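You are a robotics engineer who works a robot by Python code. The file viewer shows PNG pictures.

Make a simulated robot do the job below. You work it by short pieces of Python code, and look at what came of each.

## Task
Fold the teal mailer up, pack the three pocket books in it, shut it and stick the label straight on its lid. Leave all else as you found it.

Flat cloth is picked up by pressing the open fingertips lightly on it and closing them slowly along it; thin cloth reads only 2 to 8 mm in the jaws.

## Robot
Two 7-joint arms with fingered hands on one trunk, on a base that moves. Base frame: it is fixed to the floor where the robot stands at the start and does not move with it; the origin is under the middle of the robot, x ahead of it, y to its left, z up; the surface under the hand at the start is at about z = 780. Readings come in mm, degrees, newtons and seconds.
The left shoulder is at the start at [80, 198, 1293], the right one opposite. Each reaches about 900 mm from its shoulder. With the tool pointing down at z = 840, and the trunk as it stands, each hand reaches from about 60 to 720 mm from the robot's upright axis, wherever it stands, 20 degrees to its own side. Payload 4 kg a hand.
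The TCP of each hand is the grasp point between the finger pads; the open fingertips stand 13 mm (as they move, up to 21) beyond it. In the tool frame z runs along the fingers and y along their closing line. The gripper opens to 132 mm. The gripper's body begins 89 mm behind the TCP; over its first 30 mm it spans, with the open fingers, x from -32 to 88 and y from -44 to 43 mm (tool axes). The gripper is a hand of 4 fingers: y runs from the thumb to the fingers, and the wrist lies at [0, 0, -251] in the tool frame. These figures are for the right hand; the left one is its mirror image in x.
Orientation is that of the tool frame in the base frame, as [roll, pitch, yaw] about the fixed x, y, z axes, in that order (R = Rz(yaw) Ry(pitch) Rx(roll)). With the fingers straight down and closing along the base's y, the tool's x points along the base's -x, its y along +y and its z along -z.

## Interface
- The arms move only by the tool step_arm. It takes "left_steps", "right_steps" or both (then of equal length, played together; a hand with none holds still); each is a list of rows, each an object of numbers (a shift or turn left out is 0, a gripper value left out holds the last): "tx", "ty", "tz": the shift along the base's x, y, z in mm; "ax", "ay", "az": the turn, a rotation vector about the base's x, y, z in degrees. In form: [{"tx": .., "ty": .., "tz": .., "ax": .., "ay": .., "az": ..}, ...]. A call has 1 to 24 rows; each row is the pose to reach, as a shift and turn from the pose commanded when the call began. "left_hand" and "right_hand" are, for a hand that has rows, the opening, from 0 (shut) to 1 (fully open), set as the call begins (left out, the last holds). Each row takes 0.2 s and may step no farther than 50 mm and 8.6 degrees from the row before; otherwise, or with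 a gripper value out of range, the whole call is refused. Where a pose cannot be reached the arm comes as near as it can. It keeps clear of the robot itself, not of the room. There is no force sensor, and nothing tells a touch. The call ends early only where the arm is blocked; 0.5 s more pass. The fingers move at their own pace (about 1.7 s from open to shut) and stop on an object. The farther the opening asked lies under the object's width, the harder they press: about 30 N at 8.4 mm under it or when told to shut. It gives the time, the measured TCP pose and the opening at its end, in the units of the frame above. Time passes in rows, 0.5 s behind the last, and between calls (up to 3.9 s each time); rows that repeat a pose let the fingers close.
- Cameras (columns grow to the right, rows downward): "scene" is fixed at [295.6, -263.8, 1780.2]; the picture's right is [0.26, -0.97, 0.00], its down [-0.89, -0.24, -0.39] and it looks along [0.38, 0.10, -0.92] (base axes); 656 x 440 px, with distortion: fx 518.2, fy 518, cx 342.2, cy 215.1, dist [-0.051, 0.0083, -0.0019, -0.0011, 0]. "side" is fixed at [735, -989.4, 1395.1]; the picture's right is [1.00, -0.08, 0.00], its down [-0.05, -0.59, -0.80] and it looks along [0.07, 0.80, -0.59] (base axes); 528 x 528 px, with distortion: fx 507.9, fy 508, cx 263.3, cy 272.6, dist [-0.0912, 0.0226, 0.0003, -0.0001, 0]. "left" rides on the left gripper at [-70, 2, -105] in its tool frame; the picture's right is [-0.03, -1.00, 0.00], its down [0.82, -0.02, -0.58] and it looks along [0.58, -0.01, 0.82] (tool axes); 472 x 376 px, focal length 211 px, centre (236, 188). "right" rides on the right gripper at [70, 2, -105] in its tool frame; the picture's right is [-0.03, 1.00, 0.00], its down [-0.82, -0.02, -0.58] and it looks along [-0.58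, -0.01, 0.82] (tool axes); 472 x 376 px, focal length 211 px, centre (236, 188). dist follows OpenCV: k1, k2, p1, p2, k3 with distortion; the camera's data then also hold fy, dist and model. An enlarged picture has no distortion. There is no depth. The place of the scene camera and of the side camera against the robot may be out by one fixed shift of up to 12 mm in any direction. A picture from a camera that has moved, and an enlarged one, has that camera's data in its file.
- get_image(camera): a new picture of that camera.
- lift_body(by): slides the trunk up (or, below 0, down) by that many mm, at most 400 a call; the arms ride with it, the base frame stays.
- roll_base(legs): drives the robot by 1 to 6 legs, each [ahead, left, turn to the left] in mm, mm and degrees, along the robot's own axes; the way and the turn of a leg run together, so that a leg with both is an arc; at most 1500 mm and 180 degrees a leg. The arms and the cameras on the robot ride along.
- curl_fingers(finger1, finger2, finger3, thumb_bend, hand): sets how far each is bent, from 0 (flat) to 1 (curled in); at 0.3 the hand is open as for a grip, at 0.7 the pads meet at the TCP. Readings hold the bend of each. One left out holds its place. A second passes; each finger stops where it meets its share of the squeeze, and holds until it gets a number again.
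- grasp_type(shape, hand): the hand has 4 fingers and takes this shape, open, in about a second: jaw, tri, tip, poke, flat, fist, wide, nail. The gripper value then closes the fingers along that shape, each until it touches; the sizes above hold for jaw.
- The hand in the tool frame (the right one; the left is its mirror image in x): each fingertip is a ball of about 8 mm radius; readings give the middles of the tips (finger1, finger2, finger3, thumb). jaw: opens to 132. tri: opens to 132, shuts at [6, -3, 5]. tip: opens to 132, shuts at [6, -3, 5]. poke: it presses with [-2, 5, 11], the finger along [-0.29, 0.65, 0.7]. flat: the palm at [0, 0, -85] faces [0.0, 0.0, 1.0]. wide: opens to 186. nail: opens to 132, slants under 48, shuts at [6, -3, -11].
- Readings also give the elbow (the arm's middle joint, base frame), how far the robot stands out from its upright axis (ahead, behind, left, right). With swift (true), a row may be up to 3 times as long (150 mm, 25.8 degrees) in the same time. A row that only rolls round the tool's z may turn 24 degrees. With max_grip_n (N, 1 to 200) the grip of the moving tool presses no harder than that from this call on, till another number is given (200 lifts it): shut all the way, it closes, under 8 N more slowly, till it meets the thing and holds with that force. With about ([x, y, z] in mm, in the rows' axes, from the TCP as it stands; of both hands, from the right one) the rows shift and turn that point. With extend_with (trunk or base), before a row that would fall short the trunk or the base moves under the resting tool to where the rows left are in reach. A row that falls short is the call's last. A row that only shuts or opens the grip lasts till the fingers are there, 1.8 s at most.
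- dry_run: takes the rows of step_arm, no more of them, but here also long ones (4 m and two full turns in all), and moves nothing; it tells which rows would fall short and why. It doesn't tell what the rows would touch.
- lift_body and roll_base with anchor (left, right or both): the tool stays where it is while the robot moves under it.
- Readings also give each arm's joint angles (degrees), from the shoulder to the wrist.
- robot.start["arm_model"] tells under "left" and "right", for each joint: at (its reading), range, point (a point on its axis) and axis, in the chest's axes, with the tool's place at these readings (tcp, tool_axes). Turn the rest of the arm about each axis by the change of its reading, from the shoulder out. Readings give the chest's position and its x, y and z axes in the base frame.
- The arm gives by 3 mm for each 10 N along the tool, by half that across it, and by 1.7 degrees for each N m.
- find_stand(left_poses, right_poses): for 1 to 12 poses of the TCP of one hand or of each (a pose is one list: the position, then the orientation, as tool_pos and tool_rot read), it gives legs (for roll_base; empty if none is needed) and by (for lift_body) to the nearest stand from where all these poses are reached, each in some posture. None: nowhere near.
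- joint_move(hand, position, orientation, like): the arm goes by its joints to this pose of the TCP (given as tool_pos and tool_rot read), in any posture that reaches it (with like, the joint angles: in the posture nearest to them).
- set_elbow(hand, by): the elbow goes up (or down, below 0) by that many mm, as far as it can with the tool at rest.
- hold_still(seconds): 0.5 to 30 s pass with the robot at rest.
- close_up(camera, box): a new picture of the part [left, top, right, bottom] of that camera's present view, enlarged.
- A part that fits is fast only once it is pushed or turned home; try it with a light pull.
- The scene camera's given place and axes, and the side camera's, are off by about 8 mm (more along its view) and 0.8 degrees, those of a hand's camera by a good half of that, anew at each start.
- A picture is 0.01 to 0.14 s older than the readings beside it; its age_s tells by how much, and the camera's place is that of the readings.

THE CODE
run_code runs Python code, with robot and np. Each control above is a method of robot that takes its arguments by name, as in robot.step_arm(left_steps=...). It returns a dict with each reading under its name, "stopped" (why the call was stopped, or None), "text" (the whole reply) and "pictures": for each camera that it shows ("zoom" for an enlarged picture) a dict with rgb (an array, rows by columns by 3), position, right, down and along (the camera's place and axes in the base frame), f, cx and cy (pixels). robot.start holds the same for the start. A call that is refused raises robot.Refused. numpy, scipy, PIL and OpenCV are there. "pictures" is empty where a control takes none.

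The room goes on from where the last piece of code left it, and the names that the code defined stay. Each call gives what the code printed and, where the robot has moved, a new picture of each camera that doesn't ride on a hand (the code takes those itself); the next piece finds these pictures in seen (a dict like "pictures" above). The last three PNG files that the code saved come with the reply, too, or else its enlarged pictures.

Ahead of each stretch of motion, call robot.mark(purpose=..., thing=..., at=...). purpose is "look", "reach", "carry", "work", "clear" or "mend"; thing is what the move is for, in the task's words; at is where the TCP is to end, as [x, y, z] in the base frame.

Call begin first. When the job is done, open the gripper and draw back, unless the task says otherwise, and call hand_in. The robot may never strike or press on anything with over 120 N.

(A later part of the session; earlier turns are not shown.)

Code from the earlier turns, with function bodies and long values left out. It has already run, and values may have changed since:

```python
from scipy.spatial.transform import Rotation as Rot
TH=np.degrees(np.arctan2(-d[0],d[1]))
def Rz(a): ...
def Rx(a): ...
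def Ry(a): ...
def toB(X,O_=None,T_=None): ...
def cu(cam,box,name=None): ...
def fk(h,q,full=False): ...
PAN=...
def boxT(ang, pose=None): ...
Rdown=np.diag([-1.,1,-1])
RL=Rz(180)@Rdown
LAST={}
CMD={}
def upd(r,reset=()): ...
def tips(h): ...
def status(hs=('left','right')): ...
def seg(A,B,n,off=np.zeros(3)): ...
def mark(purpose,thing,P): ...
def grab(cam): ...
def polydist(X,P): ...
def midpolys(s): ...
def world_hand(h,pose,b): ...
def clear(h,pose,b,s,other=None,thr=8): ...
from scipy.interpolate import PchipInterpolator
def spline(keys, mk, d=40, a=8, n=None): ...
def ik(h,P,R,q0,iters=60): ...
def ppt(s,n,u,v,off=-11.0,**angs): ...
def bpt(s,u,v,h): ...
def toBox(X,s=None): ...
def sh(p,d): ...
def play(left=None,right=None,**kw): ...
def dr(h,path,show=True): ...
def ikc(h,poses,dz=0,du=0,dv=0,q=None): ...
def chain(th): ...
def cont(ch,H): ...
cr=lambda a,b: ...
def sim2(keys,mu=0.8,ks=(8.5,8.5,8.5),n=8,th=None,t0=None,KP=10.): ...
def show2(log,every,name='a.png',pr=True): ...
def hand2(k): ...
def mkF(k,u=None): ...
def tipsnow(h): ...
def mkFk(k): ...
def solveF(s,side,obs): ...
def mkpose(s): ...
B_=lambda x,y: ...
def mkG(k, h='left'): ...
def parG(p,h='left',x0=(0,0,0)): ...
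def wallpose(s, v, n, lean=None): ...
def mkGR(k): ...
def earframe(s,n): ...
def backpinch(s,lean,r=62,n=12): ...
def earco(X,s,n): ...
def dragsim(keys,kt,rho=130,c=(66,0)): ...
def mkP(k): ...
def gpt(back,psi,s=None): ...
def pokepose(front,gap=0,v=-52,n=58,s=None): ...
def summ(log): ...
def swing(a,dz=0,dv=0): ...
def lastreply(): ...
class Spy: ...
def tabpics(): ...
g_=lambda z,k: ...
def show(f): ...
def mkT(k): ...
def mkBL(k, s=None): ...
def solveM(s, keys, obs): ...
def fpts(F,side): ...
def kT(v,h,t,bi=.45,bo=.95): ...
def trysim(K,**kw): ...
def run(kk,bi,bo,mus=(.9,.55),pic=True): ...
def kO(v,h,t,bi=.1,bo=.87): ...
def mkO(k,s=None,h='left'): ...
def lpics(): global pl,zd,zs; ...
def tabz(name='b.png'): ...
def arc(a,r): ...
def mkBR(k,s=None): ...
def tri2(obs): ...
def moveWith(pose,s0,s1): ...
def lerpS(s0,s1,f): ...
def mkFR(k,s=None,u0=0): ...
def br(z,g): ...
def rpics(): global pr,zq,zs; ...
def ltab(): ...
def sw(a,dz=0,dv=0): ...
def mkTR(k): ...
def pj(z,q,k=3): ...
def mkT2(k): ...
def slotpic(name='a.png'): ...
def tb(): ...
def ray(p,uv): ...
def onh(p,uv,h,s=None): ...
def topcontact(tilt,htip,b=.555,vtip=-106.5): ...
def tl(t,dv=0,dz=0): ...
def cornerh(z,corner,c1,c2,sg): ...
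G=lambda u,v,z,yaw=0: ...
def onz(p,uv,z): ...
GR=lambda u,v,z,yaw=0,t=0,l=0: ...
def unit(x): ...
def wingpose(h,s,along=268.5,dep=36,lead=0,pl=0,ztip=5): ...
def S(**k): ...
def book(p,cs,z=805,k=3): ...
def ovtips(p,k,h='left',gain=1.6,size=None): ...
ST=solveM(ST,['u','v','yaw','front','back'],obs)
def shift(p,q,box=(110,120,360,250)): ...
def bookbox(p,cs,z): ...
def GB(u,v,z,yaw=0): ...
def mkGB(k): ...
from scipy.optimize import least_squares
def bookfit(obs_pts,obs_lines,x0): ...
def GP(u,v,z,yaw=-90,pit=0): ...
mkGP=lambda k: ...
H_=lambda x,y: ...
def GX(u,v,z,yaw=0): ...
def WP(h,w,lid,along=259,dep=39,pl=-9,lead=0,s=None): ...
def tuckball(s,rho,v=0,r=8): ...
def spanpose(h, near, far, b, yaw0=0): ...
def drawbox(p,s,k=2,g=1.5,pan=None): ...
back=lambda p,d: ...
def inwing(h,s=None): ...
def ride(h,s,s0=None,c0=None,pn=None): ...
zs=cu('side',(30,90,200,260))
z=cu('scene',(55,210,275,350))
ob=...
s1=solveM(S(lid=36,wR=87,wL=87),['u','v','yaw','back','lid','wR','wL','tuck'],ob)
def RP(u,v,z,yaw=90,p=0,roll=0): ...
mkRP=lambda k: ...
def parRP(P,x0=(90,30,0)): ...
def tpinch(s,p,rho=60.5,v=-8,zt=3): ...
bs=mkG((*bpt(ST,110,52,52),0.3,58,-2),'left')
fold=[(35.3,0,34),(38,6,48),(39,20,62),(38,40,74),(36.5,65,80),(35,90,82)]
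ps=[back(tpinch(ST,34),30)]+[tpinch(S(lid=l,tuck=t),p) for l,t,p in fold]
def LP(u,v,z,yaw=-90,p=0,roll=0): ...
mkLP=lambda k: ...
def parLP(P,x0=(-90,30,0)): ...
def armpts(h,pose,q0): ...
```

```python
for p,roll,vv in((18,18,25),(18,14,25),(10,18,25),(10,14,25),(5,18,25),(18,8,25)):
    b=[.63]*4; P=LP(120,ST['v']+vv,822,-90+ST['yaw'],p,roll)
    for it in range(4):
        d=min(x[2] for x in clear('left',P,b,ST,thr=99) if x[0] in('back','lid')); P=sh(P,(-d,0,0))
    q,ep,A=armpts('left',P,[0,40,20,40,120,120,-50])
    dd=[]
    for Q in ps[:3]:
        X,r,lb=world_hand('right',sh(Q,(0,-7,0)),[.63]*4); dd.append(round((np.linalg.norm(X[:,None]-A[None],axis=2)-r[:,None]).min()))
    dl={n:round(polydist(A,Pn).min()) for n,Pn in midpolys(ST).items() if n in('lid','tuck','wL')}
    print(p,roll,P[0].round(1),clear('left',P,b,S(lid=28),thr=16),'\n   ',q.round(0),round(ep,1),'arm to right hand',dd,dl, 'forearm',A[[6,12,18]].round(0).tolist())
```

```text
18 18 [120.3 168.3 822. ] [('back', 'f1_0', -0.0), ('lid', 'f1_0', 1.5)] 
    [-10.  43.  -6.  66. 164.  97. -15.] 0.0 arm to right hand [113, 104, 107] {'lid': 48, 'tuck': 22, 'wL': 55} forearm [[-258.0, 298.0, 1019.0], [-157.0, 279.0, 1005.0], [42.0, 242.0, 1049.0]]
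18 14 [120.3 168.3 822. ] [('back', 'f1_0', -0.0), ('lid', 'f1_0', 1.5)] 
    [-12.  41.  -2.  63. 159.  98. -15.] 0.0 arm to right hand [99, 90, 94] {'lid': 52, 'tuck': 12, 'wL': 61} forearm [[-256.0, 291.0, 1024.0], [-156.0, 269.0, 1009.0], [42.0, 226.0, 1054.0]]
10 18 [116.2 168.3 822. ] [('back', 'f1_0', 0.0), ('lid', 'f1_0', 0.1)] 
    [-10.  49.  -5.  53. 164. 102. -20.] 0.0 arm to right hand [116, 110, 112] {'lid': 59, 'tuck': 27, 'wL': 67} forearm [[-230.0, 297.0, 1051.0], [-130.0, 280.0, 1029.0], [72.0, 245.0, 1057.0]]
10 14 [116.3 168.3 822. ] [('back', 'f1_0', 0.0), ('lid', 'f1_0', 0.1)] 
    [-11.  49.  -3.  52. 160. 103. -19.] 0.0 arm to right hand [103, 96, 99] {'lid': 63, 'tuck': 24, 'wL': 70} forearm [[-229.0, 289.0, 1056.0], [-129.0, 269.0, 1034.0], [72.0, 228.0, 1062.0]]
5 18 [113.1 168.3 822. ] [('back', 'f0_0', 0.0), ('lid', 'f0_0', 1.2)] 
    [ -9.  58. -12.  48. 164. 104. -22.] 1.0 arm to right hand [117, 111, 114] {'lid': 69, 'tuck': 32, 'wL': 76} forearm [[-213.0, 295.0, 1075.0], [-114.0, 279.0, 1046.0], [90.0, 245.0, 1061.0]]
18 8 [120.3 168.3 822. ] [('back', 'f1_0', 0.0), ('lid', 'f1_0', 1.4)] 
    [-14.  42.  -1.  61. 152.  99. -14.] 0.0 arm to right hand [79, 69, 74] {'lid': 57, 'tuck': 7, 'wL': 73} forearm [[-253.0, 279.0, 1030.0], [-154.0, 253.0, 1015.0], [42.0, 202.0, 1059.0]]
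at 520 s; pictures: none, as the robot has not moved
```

```python
def armpts(h,pose,q0,d=(0,0,0)):
    c=toB(LAST['chest position'])+d; Rc=Rz(TH).T@np.array(LAST['chest axes']).T
    q,ep,er=ik(h,Rc.T@(pose[0]-c),Rc.T@pose[1],np.array(q0,float),80); P=fk(h,q,True)[2]@Rc.T+c
    return q,ep,np.vstack([np.linspace(P[i],P[i+1],6) for i in (2,3,4,5)])
for d in((0,0,80),(0,0,160),(0,60,80),(0,60,160),(20,100,80)):
  print('chest shift',d)
  for p,roll,vv,zz in((5,0,25,838),(5,10,25,838),(12,10,25,830),(12,18,25,830)):
    b=[.63]*4; P=LP(120,ST['v']+vv,zz,-90+ST['yaw'],p,roll)
    for it in range(4):
        dd=min(x[2] for x in clear('left',P,b,ST,thr=99) if x[0] in('back','lid')); P=sh(P,(-dd,0,0))
    q,ep,A=armpts('left',P,[0,40,20,40,120,120,-50],d)
    dd=[]
    for Q in ps[:3]:
        X,r,lb=world_hand('right',sh(Q,(0,-7,0)),[.63]*4); dd.append(round((np.linalg.norm(X[:,None]-A[None],axis=2)-r[:,None]).min()))
    dl={n:round(polydist(A,Pn).min()) for n,Pn in midpolys(ST).items() if n in('tuck',)}
    print('  ',p,roll,P[0].round(0),q.round(0),round(ep,1),'to right hand',dd,dl)
  ikc('right',[ps[0],ps[3],ps[-1]],du=d[0],dv=d[1],dz=d[2])
```

```text
chest shift (0, 0, 80)
   5 0 [105. 168. 838.] [-17.  68. -12.  19. 155.  81.  -6.] 3.7 to right hand [56, 51, 70] {'tuck': 89}
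   5 10 [107. 168. 838.] [-13.  62. -12.  29. 164.  85. -13.] 1.6 to right hand [87, 79, 90] {'tuck': 77}
   12 10 [118. 168. 830.] [-13.  51.  -5.  37. 163.  83. -11.] 0.0 to right hand [84, 80, 85] {'tuck': 49}
   12 18 [117. 168. 830.] [-12.  49. -12.  53. 164.  89. -12.] 11.9 to right hand [93, 88, 94] {'tuck': 40}
  [ -86.  135. 1062.] [-35. -25.  72.  84. 116. 127. -20.] 0.0 0.0 elbow [-435.   -9. 1095.]
  [ -96.  135. 1013.] [-46. -25.  29. 115. 114.  84.  17.] 0.0 0.0 elbow [-517.  -72. 1019.]
  [-89. 135. 952.] [-50. -21.   8. 106.  87.  59.  64.] 0.0 0.0 elbow [-538.  -99. 1007.]
chest shift (0, 0, 160)
   5 0 [105. 168. 838.] [-16.  60. -12.  19. 160.  67.  -1.] 23.7 to right hand [56, 56, 75] {'tuck': 98}
   5 10 [107. 168. 838.] [-14.  55. -12.  30. 164.  73.  -6.] 25.3 to right hand [71, 68, 85] {'tuck': 92}
   12 10 [118. 168. 830.] [-15.  53. -12.  31. 164.  65.  -1.] 20.8 to right hand [65, 61, 73] {'tuck': 75}
   12 18 [117. 168. 830.] [-15.  48. -12.  41. 164.  71.  -2.] 28.2 to right hand [69, 66, 74] {'tuck': 70}
  [ -86.  135. 1062.] [-35. -19.  48.  96. 123. 117. -11.] 0.0 0.0 elbow [-451.  -20. 1127.]
  [ -96.  135. 1013.] [-46. -22.  15. 111. 114.  72.  32.] 0.0 0.0 elbow [-530.  -85. 1090.]
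  [-89. 135. 952.] [-50. -18.   8.  88.  75.  56.  84.] 0.0 0.0 elbow [-528.  -87. 1085.]
chest shift (0, 60, 80)
   5 0 [105. 168. 838.] [-22.  68. -12.  19. 156.  79.   1.] 13.4 to right hand [68, 64, 79] {'tuck': 87}
   5 10 [107. 168. 838.] [-18.  64. -12.  26. 164.  81.  -6.] 9.6 to right hand [97, 92, 102] {'tuck': 80}
   12 10 [118. 168. 830.] [-19.  60. -12.  31. 164.  75.  -2.] 4.1 to right hand [90, 86, 96] {'tuck': 62}
   12 18 [117. 168. 830.] [-18.  52. -12.  47. 164.  83.  -4.] 14.2 to right hand [99, 95, 101] {'tuck': 50}
  [ -86.  135. 1062.] [-25. -30.  70.  93. 121. 127. -27.] 0.0 0.0 elbow [-450.   30. 1086.]
  [ -96.  135. 1013.] [-35. -33.  29. 121. 125.  76.  13.] 0.0 0.0 elbow [-555.  -32. 1026.]
  [-89. 135. 952.] [-38. -27.   6. 112.  93.  45.  66.] 0.0 0.0 elbow [-579.  -55. 1017.]
chest shift (0, 60, 160)
   5 0 [105. 168. 838.] [-22.  61. -12.  19. 160.  65.   5.] 34.1 to right hand [68, 66, 83] {'tuck': 90}
   5 10 [107. 168. 838.] [-20.  57. -12.  27. 164.  69.   1.] 33.4 to right hand [82, 79, 93] {'tuck': 91}
   12 10 [118. 168. 830.] [-21.  56. -12.  26. 164.  60.   7.] 28.8 to right hand [76, 70, 83] {'tuck': 76}
   12 18 [117. 168. 830.] [-21.  51. -12.  36. 164.  65.   7.] 32.0 to right hand [76, 71, 84] {'tuck': 70}
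  [ -86.  135. 1062.] [-25. -18.  37. 109. 126. 119. -21.] 0.0 0.0 elbow [-465.   23. 1110.]
  [ -96.  135. 1013.] [-35. -29.  16. 116. 124.  62.  27.] 0.0 0.0 elbow [-569.  -42. 1098.]
  [-89. 135. 952.] [-38. -23.   5.  95.  75.  44.  90.] 0.0 0.0 elbow [-565.  -45. 1091.]
chest shift (20, 100, 80)
   5 0 [105. 168. 838.] [-26.  68. -12.  19. 155.  79.   5.] 12.4 to right hand [78, 71, 89] {'tuck': 88}
   5 10 [107. 168. 838.] [-22.  64. -12.  26. 164.  81.  -2.] 6.8 to right hand [106, 100, 113] {'tuck': 84}
   12 10 [118. 168. 830.] [-23.  61. -12.  29. 164.  74.   2.] 0.7 to right hand [100, 94, 106] {'tuck': 68}
   12 18 [117. 168. 830.] [-22.  51. -12.  49. 164.  83.  -0.] 11.0 to right hand [110, 103, 112] {'tuck': 54}
  [ -86.  135. 1062.] [-19. -34.  68. 103. 123. 129. -33.] 0.0 0.0 elbow [-453.   57. 1077.]
  [ -96.  135. 1013.] [-29. -41.  28. 127. 132.  69.  11.] 0.0 0.0 elbow [-576.   -5. 1037.]
  [-89. 135. 952.] [-32. -33.   4. 117.  94.  37.  70.] 0.0 0.0 elbow [-598.  -25. 1030.]
at 520 s; pictures: none, as the robot has not moved
```

```python
fold=[(35.3,0,34),(38,6,48),(39,20,62),(38,40,74),(36.5,65,80),(35,90,82)]
ps=[back(tpinch(ST,34,v=5),30)]+[tpinch(S(lid=l,tuck=t),p,v=5) for l,t,p in fold]
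for p,roll,vv,zz in((12,18,92,826),(12,14,95,826),(8,14,95,830),(18,16,95,822)):
    b=[.63]*4; P=LP(120,ST['v']+vv,zz,-90+ST['yaw'],p,roll)
    for it in range(4):
        dd=min(x[2] for x in clear('left',P,b,ST,thr=99) if x[0] in('back','lid','beL','outL')); P=sh(P,(-dd,0,0))
    q,ep,A=armpts('left',P,[0,40,20,40,120,120,-50])
    dd=[]
    for Q in ps[:3]:
        X,r,lb=world_hand('right',Q,[.63]*4); dd.append(round((np.linalg.norm(X[:,None]-A[None],axis=2)-r[:,None]).min()))
    dl={n:round(polydist(A,Pn).min()) for n,Pn in midpolys(ST).items() if n in('tuck','lid','wL')}
    print('  ',p,roll,P[0].round(0),q.round(0),round(ep,1),'to right hand',dd,dl,clear('left',P,b,S(lid=28),thr=12))
    X,r,lb=world_hand('left',P,b); i=np.argsort([toBox(x)[0]-rr+1000*(x[2]>860) for x,rr in zip(X,r)])[:4]; print('    ',[(lb[j],toBox(X[j]).round(0).tolist()) for j in i])
```

```text
12 18 [117. 235. 826.] [ -3.  44.  -3.  60. 163. 107. -27.] 0.0 to right hand [148, 144, 144] {'lid': 85, 'tuck': 71, 'wL': 89} [('back', 'f0_0', -0.0), ('lid', 'f1_0', 0.4), ('beL', 'f0_0', 1.6), ('outL', 'f0_0', 3.9), ('strL', 'f0_0', 9.5), ('inL', 'f0_0', 8.1), ('wL', 'f0_0', 6.0)]
     [('f0_0', [94.0, 118.0, 67.0]), ('f0_0', [96.0, 121.0, 75.0]), ('f0_1', [98.0, 116.0, 60.0]), ('f1_1', [98.0, 82.0, 72.0])]
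   12 14 [117. 238. 826.] [ -4.  44.  -2.  60. 158. 108. -27.] 0.0 to right hand [137, 133, 133] {'lid': 80, 'tuck': 61, 'wL': 84} [('back', 'f0_0', 0.0), ('lid', 'f1_0', 0.4), ('beL', 'f0_0', 1.5), ('outL', 'f0_0', 3.6), ('strL', 'f0_0', 8.9), ('inL', 'f0_0', 8.5), ('wL', 'f0_0', 5.7)]
     [('f0_0', [94.0, 119.0, 69.0]), ('f0_1', [98.0, 118.0, 62.0]), ('f1_1', [98.0, 83.0, 71.0]), ('f0_1', [103.0, 116.0, 55.0])]
   8 14 [114. 238. 830.] [ -4.  48.  -2.  54. 157. 111. -29.] 0.0 to right hand [137, 133, 135] {'lid': 85, 'tuck': 67, 'wL': 90} [('back', 'f0_0', -0.0), ('lid', 'f0_0', 3.2), ('beL', 'f0_0', 2.1), ('outL', 'f0_0', 3.2), ('strL', 'f0_0', 7.2), ('inL', 'f0_0', 8.3), ('wL', 'f0_0', 4.2)]
     [('f0_0', [94.0, 120.0, 77.0]), ('f0_1', [97.0, 118.0, 69.0]), ('f0_1', [101.0, 117.0, 62.0]), ('f1_1', [101.0, 82.0, 71.0])]
   18 16 [120. 238. 822.] [ -4.  39.  -2.  67. 162. 102. -24.] 0.0 to right hand [143, 137, 139] {'lid': 74, 'tuck': 66, 'wL': 78} [('back', 'f1_0', -0.0), ('lid', 'f1_0', 1.5), ('beL', 'f0_0', 1.8), ('outL', 'f0_0', 3.7), ('strL', 'f0_0', 10.4), ('inL', 'f0_0', 8.6), ('wL', 'f0_0', 8.5)]
     [('f1_0', [94.0, 84.0, 69.0]), ('f0_0', [94.0, 119.0, 59.0]), ('f1_0', [95.0, 86.0, 77.0]), ('f0_0', [95.0, 121.0, 67.0])]
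at 520 s; pictures: none, as the robot has not moved
```

```python
b=[.63]*4; bs=LP(120,ST['v']+90,820,-90+ST['yaw'],15,14)
for it in range(4):
    dd=min(x[2] for x in clear('left',bs,b,ST,thr=99) if x[0] in('back','lid','beL','outL')); bs=sh(bs,(-dd,0,0))
bs=sh(bs,(1.0,0,0)); print(bs[0])
kb=parLP(bs,(-90,15,14)); k0=parLP(CMD['left'],(0,60,0)); k1=parLP(back(CMD['left'],42),(0,60,0)); print(np.round(k0,1),np.round(kb,1))
kL=[k0,k1,(-105,310,930,-18,48,5),(10,350,900,-65,27,11),(122,318,850,-89,16,14),(kb[0]+14,kb[1]+22,kb[2]+4)+kb[3:],(kb[0]+6,kb[1]+2,kb[2])+kb[3:]]
preR=back(tpinch(ST,34,v=5),26); kr=parRP(preR,(90,34,0)); r0=parRP(CMD['right'],(0,60,0)); r1=parRP(back(CMD['right'],42),(0,60,0)); print(np.round(r0,1),np.round(kr,1))
kR=[r0,r1,(-140,45,965,22,54,0),(-140,105,1040,66,42,0),(-108,142,1072,88,35,0),kr]
n=max(len(spline(kL,mkLP,40,8)),len(spline(kR,mkRP,40,8))); pL=spline(kL,mkLP,40,8,n); pR=spline(kR,mkRP,40,8,n); print(n)
qL=LAST['left_joint angles']; qR=LAST['right_joint angles']; MP=midpolys(ST)
for a,c in zip(pL,pR):
    qL,e1,A=armpts('left',a,qL); qR,e2,A2=armpts('right',c,qR)
    print(a[0].round(0),qL.round(0),round(e1),round(min(polydist(A,MP[n_]).min() for n_ in('tuck','lid','wL'))),clear('left',a,b,ST,other=(c,b),thr=12),'|',c[0].round(0),qR.round(0),round(e2),clear('right',c,b,ST,thr=12))
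play(left=pL,right=pR,dry=True)
```

```text
[119.6 233.3 820. ]
[-64.2 248.4 897.    7.3  59.4  -2.5] [119.6 233.3 820.  -89.7  15.   14. ]
[-61.4  29.  896.9   0.2  59.5   0.9] [ -84.3  148.  1058.3   90.4   34.     0.2]
16
[-98. 248. 917.] [-29. -35.  27. 123. 130.  74. 105.] 0 185 [('wL', 'tip2', 7.4)] | [-91.  29. 913.] [-23. -35.  26. 123. 139.  69.  95.] 0 [('wR', 'tip2', 9.9)]
[-104.  271.  926.] [-21. -37.  30. 126. 139.  78.  87.] 0 186 [] | [-116.   31.  933.] [-26. -40.  30. 127. 135.  75.  92.] 0 []
[-105.  294.  929.] [-12. -36.  31. 128. 147.  85.  68.] 0 186 [] | [-129.   35.  945.] [-29. -42.  33. 129. 131.  81.  84.] 0 []
[-105.  310.  930.] [ -5. -33.  31. 128. 152.  94.  51.] 0 187 [] | [-137.   40.  955.] [-31. -43.  36. 129. 128.  87.  75.] 0 []
[-100.  320.  929.] [ -0. -28.  29. 128. 152. 103.  37.] 0 183 [] | [-140.   45.  966.] [-32. -42.  39. 129. 126.  94.  65.] 0 []
[-87. 330. 926.] [  3. -20.  26. 127. 151. 112.  23.] 0 173 [] | [-140.   52.  978.] [-33. -40.  43. 128. 123. 101.  55.] 0 []
[-68. 338. 921.] [  5. -11.  20. 125. 149. 120.  10.] 0 161 [] | [-140.   60.  990.] [-35. -38.  46. 126. 119. 108.  44.] 0 []
[-45. 344. 915.] [  7.  -1.  13. 122. 147. 126.  -1.] 0 149 [] | [-140.   69. 1001.] [-36. -37.  50. 124. 116. 115.  33.] 0 []
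[-19. 348. 908.] [  7.   9.   7. 118. 146. 129. -11.] 0 140 [] | [-140.   78. 1012.] [-37. -36.  56. 120. 112. 121.  23.] 0 []
[  7. 350. 901.] [  7.  16.   3. 111. 146. 131. -20.] 0 137 [] | [-140.   88. 1022.] [-38. -37.  63. 114. 109. 126.  14.] 0 []
[ 36. 348. 892.] [  7.  23.   1. 102. 147. 130. -27.] 0 139 [] | [-140.   98. 1033.] [-39. -37.  70. 109. 107. 130.   6.] 0 []
[ 69. 341. 879.] [  6.  30.   0.  91. 150. 125. -32.] 0 144 [] | [-140.  108. 1043.] [-40. -36.  75. 103. 104. 135.  -4.] 0 []
[103. 331. 864.] [  5.  38.  -1.  77. 155. 118. -35.] 0 133 [] | [-136.  118. 1054.] [-40. -33.  79.  98. 100. 140. -15.] 0 []
[126. 308. 843.] [  3.  43.  -2.  65. 159. 110. -33.] 0 115 [] | [-127.  128. 1064.] [-40. -29.  82.  91.  97. 146. -25.] 0 []
[133. 272. 829.] [ -1.  45.  -3.  60. 161. 104. -28.] 0 86 [] | [-112.  140. 1072.] [-39. -23.  83.  83.  96. 149. -35.] 0 []
[126. 235. 820.] [ -5.  43.  -2.  60. 160. 102. -24.] 0 57 [('back', 'f1_0', 7.0), ('lid', 'f1_0', 8.1), ('beL', 'f0_0', 9.3), ('outL', 'f0_0', 11.4)] | [ -84.  148. 1058.] [-36. -17.  81.  77. 103. 144. -33.] 0 []
in reach
at 520 s; pictures: scene, side
```

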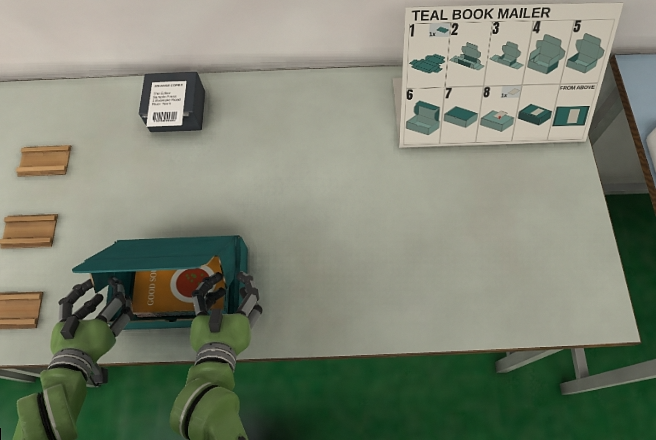

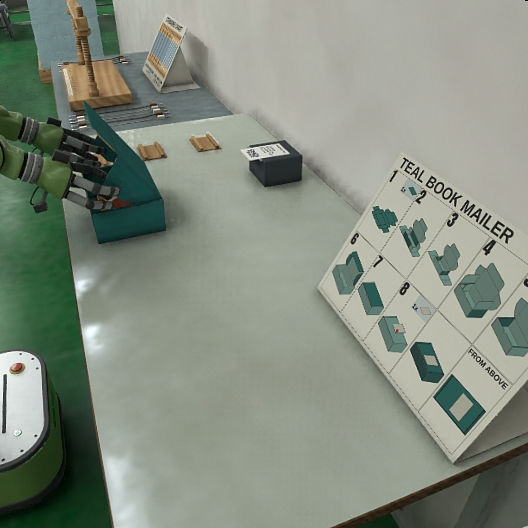

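```python
kL[1]=parLP(back(CMD['left'],50),(0,60,0)); kL[2]=(-112,310,932,-18,48,5)
pL=spline(kL,mkLP,40,8,17); pR=spline(kR,mkRP,40,8,17)
mark('reach','tuck flap of the mailer',preR[0])
play(left=pL,right=pR)
status()
zs=cu('side',(50,70,230,250)); drawbox(zs,ST,pan=['wR','tuck','lid','outR']).save('c.png')
pl_=grab('left'); pr_=grab('right')
drawbox(pl_,ST,g=1.5,pan=['wL','back','outL']).save('a.png'); drawbox(pr_,ST,g=1.3,pan=['tuck','lid']).save('b.png')
```

```text
left P [125.  236.8 818.1] err [-0.6  1.5 -1.9] roterr [-0.1  0.1 -0.1] gap 24.2 bend [0.63, 0.63, 0.63, 0.62] 
  q [-4.4, 33.7, 19.4, 45.8, 162.0, 99.2, -23.5] 
  tips [[107.0, 251.6, 804.2], [107.6, 216.4, 811.4], [145.9, 219.8, 822.7], [145.2, 254.8, 813.5]]
right P [ -86.2  147.6 1057.5] err [-1.9 -0.5 -0.8] roterr [ 0.1  0.  -0.3] gap 24.6 bend [0.63, 0.63, 0.63, 0.63] 
  q [-36.9, -19.9, 84.2, 75.3, 104.1, 141.4, -30.7] 
  tips [[-100.2, 129.4, 1042.0], [-99.0, 165.4, 1042.7], [-66.8, 165.5, 1064.9], [-66.7, 130.0, 1064.2]]
t 524.0 chest [-574.1  146.2 1256.1]
at 524 s; pictures: scene, side, c.png, a.png, b.png
```

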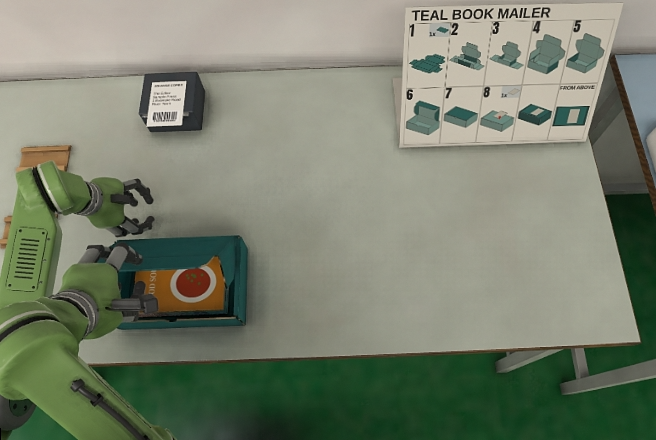

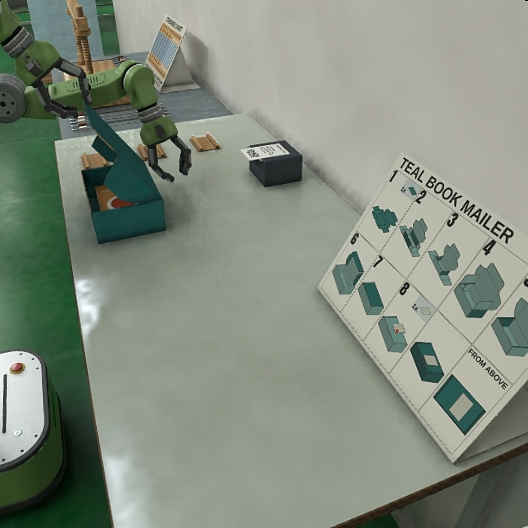

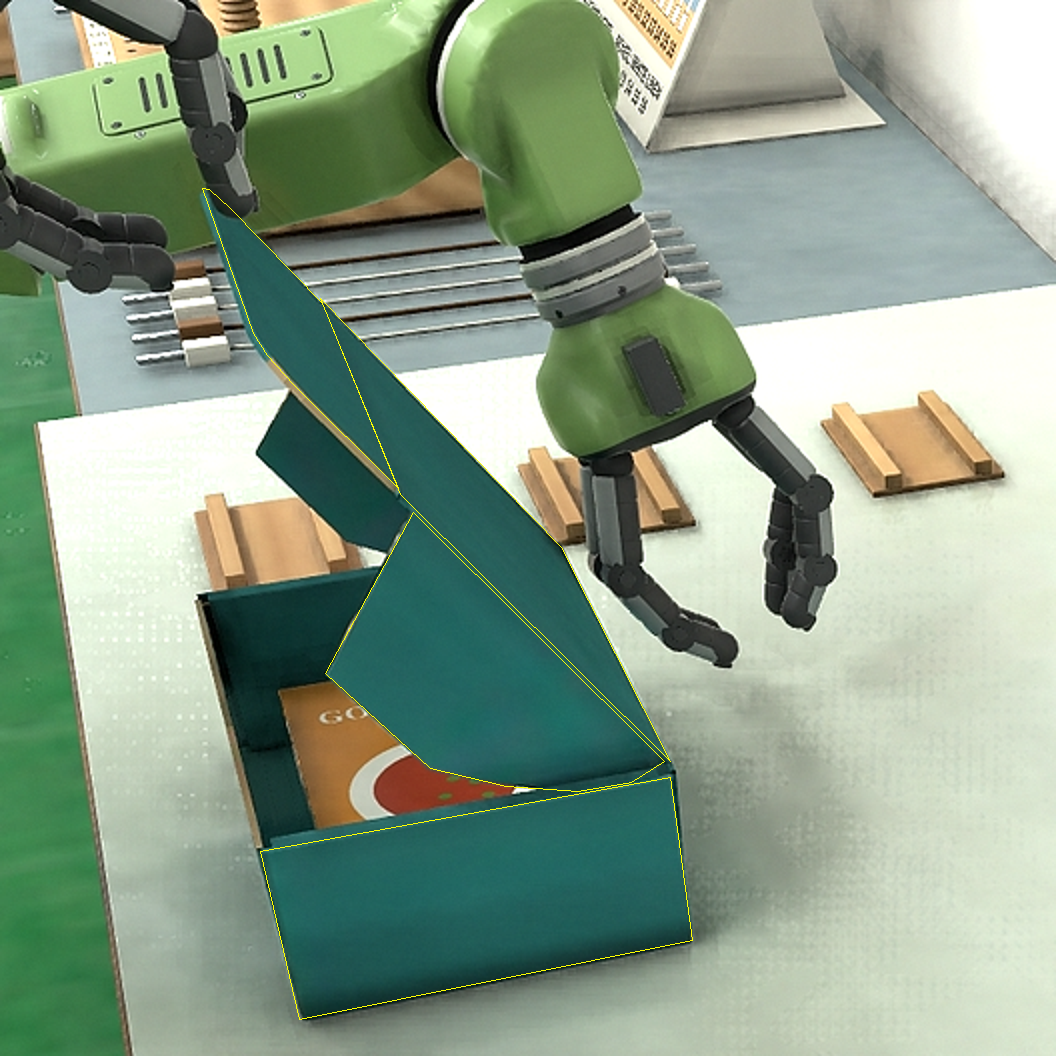

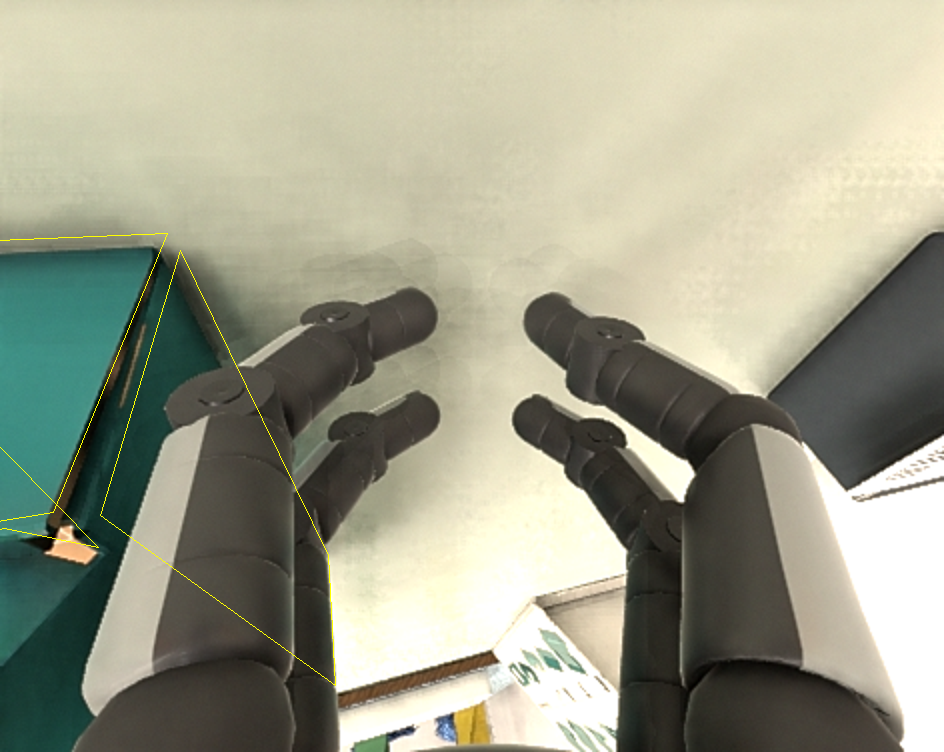

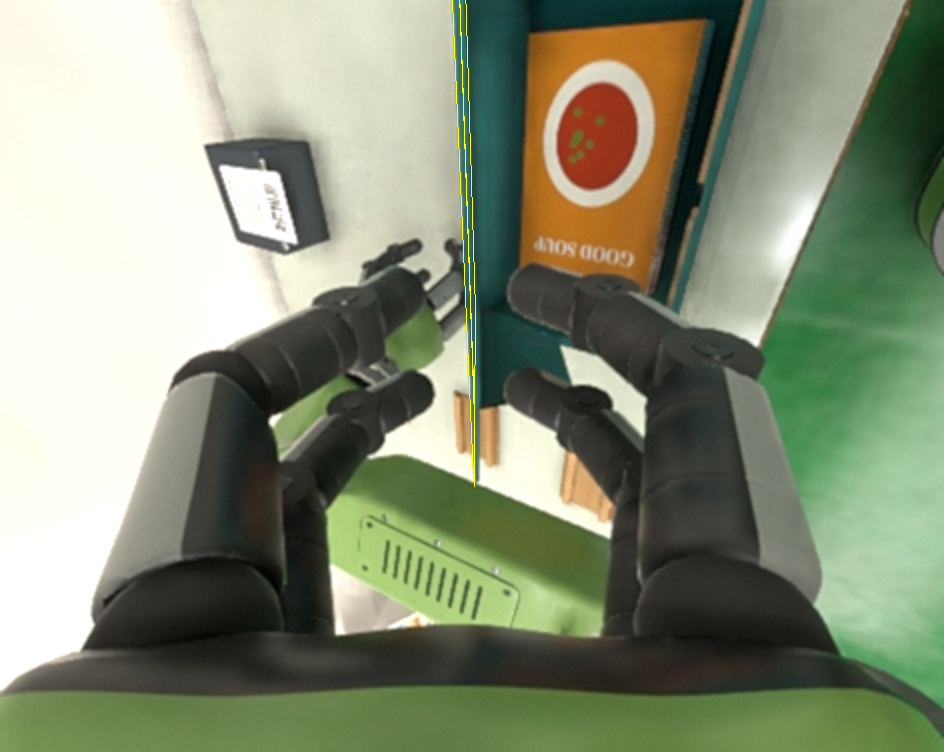

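```python
def tpinch(s,p,rho=59,v=5,zt=1):
    c=ppt(s,'tuck',303.5+rho,v,-1.5); R=Rz(s['yaw'])@Ry(-p)@Rz(90)@Rdown; return (c-R@[0,0,zt],R)
def inpan(h,n,s=None):
    s=s or ST; R,t=boxT(s,mkpose(s))[n]; return [((X-t)@R+[0,0,1.5]).round(1).tolist() for X in tips(h)]
fold=[(35.3,0,34),(38,5,46),(39.5,14,57),(39,28,68),(38,45,78),(36.5,65,85),(35,86,87)]
mkT=lambda k:tpinch(S(lid=k[0],tuck=k[1]),k[2])
g=sh(mkT(fold[0]),(1,0,0)); bs2=sh(bs,(-0.5,-1,1))
print(dr('right',[g]+[mkT(k) for k in fold[1:]],False))
mark('reach','tuck flap of the mailer',g[0])
play(left=seg(CMD['left'],bs2,2),right=seg(CMD['right'],g,2),max_grip_n=18)
print(inpan('right','tuck'))
upd(robot.curl_fingers(finger1=.8,finger2=.8,finger3=.8,thumb_bend=.8,hand='right'))
status(); print(inpan('right','tuck'))
zs=cu('side',(55,70,135,150)); drawbox(zs,ST,pan=['tuck']).save('c.png')
zs=cu('side',(120,130,200,210)); drawbox(zs,ST,pan=['back']).save('a.png')
pr_=grab('right'); drawbox(pr_,ST,g=1.3,pan=['tuck','lid']).save('b.png')
```

```text
every row is in reach
[[359.2, -13.5, 21.1], [359.1, 22.5, 19.5], [359.7, 22.5, -19.6], [359.2, -13.0, -19.1]]
left P [119.3 232.5 820.8] err [ 0.2  0.2 -0.2] roterr [-0.1  0.1 -0.1] gap 24.2 bend [0.63, 0.63, 0.63, 0.62] 
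  q [-4.8, 31.7, 20.8, 47.6, 161.1, 100.8, -23.5] 
  tips [[101.2, 247.3, 806.9], [101.8, 212.1, 814.1], [140.2, 215.5, 825.4], [139.5, 250.5, 816.2]]
right P [ -67.9  147.3 1033.3] err [-1.2 -0.8 -0.5] roterr [-0.3 -0.1 -0. ] gap 0.0 bend [0.7, 0.7, 0.73, 0.71] 
  q [-35.2, -16.8, 77.5, 76.3, 109.1, 136.2, -27.5] 
  tips [[-75.5, 129.0, 1025.9], [-76.4, 164.7, 1025.1], [-65.0, 165.9, 1036.4], [-64.1, 129.4, 1034.3]]
t 526.8 chest [-574.   146.5 1256. ]
[[361.2, -14.1, 10.9], [361.0, 21.6, 12.0], [364.0, 22.7, -3.8], [361.9, -13.8, -3.2]]
at 527 s; pictures: scene, side, c.png, a.png, b.png
```

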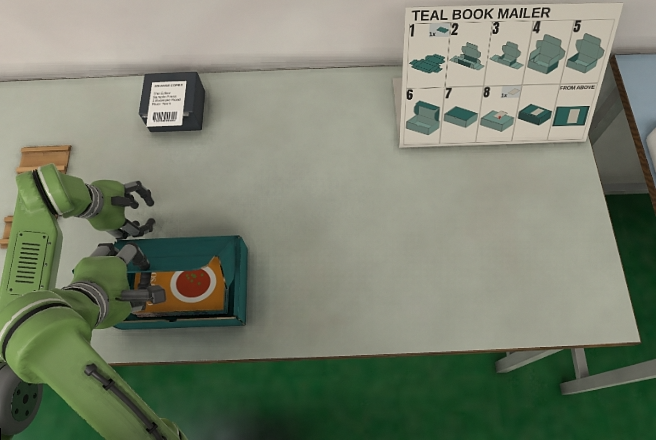

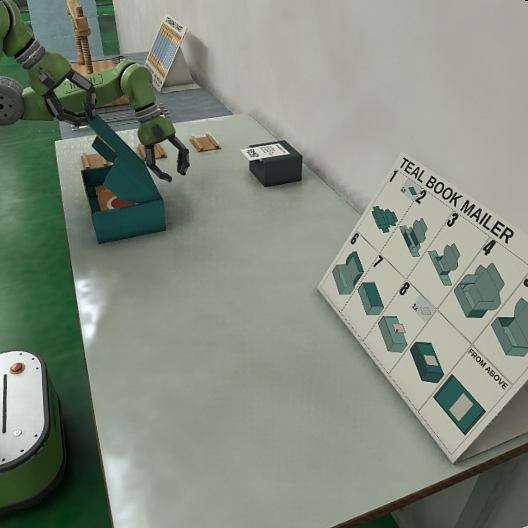

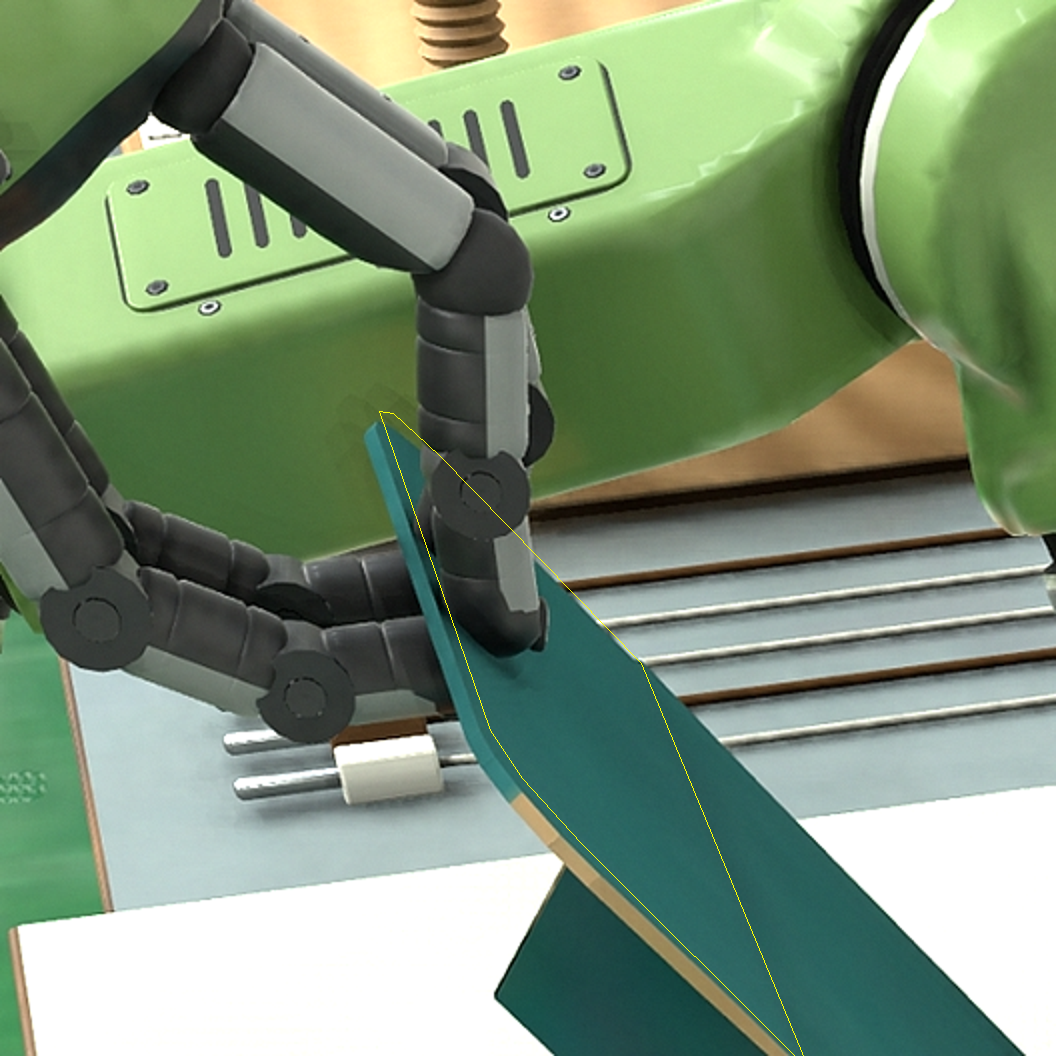

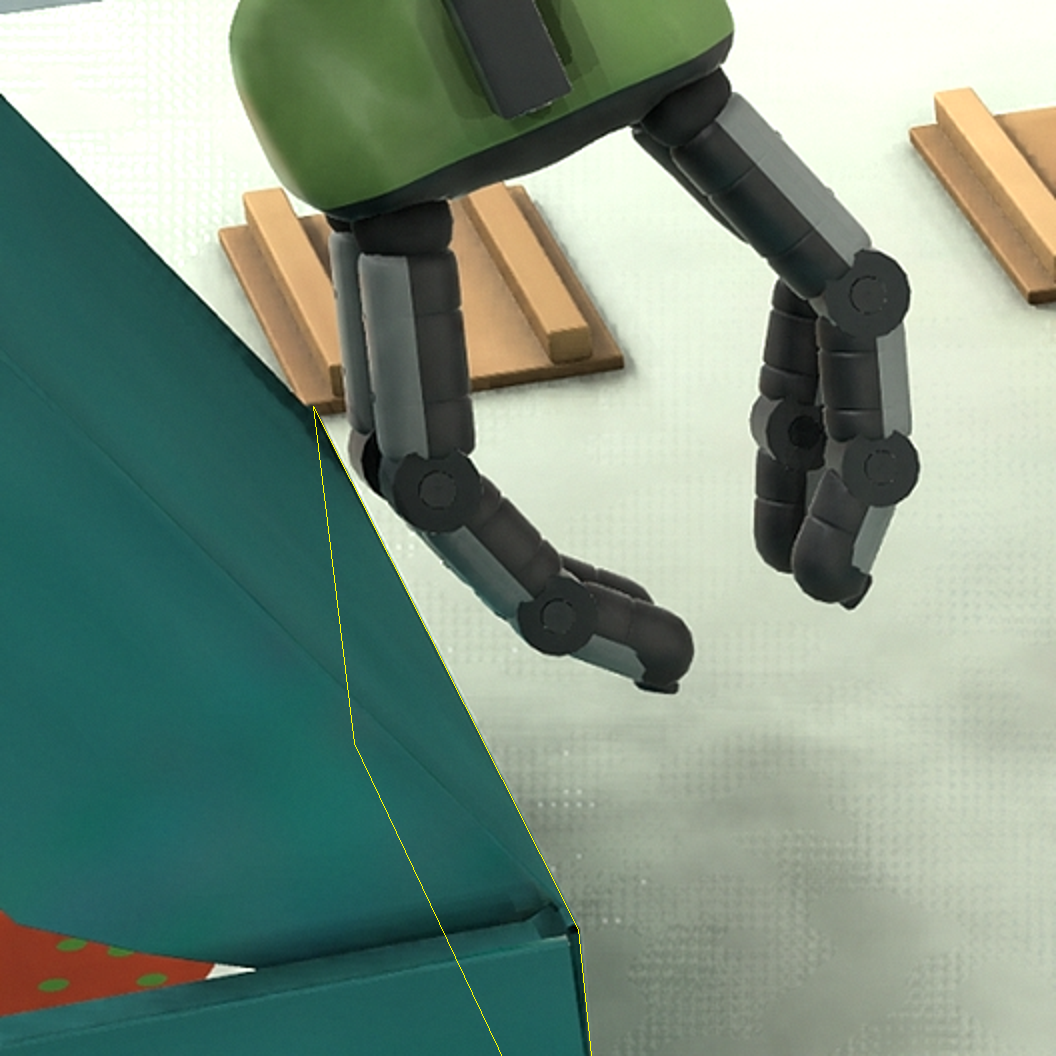

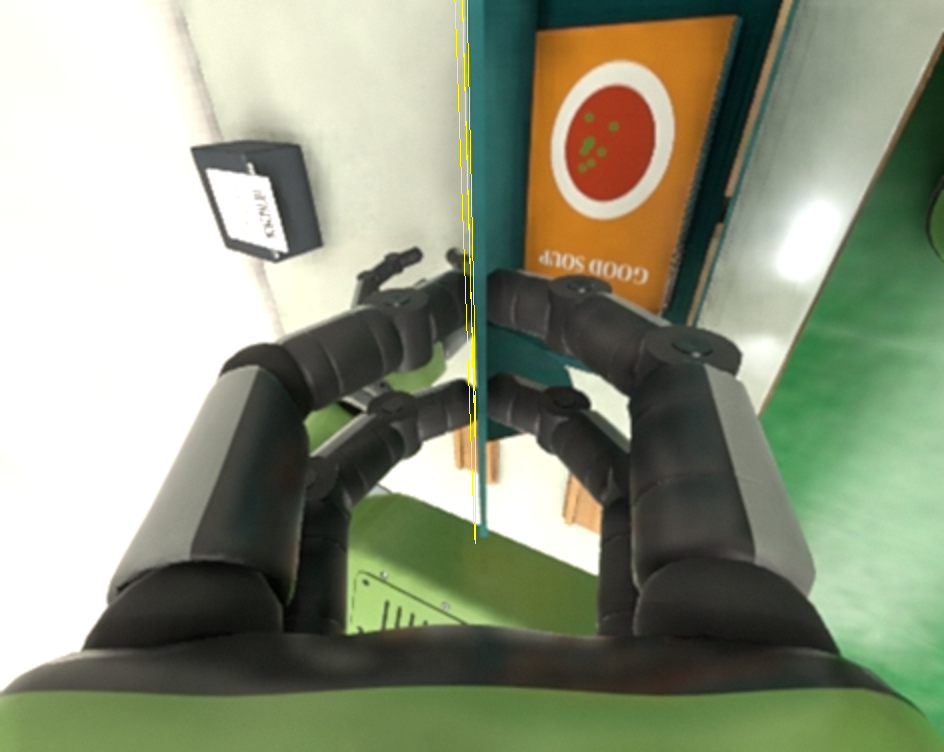

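```python
off=np.mean(LAST['right_fingertips'],0); off[0]=0; print(off)
def mkT(k,rho=58.6,v=5):
    s=S(lid=k[0],tuck=k[1]); c=ppt(s,'tuck',303.5+rho,v,-1.5); R=Rz(s['yaw'])@Ry(-k[2])@Rz(90)@Rdown; return (c-R@off+[1,0,0.3],R)
fold=[(36.2,0.5,34),(38.5,6,46),(40,15,57),(39.5,29,68),(38.5,46,78),(37.5,66,85),(36.5,86,87)]
print(mkT(fold[0])[0],CMD['right'][0])
f=PchipInterpolator(np.arange(7),np.array(fold)); pR=[mkT(f(x)) for x in np.linspace(0,6,15)[1:]]
mark('work','tuck flap of the mailer',pR[-1][0])
play(right=pR)
ST.update(lid=36.5,tuck=86); status(); print(inpan('right','tuck'))
zs=cu('side',(40,100,200,260)); drawbox(zs,ST,pan=['tuck','lid','wR','outR']).save('c.png')
z=cu('scene',(55,200,275,350)); drawbox(z,ST,pan=['tuck','lid','outR','front']).save('a.png')
pr_=grab('right'); drawbox(pr_,ST,g=1.3,pan=['tuck','lid']).save('b.png')
```

```text
[0.   3.52 1.07]
[ -66.84  148.11 1033.73] [ -66.77  148.11 1033.84]
left P [120.9 233.9 822.1] err [1.8 1.6 1.1] roterr [-0.1  0.2 -0.2] gap 24.9 bend [0.62, 0.63, 0.63, 0.62] 
  q [-4.7, 32.6, 20.4, 46.8, 161.3, 100.5, -23.7] 
  tips [[101.2, 249.2, 807.8], [104.3, 214.3, 817.5], [141.8, 216.9, 826.6], [141.1, 251.9, 817.5]]
right P [-92.6 145.6 958.6] err [-3.3 -2.4  2.2] roterr [-0.2 -0.   0.1] gap 0.0 bend [0.69, 0.69, 0.74, 0.71] 
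  q [-52.6, -30.0, 27.2, 105.3, 85.9, 63.1, 55.0] 
  tips [[-91.9, 127.7, 946.8], [-91.6, 163.7, 946.4], [-94.9, 163.4, 961.3], [-91.4, 127.0, 960.8]]
t 530.1 chest [-575.   143.8 1257.1]
[[367.2, -15.3, 3.6], [367.1, 20.7, 4.2], [362.3, 20.5, -10.3], [359.7, -16.0, -8.2]]
at 530 s; pictures: scene, side, c.png, a.png, b.png
```

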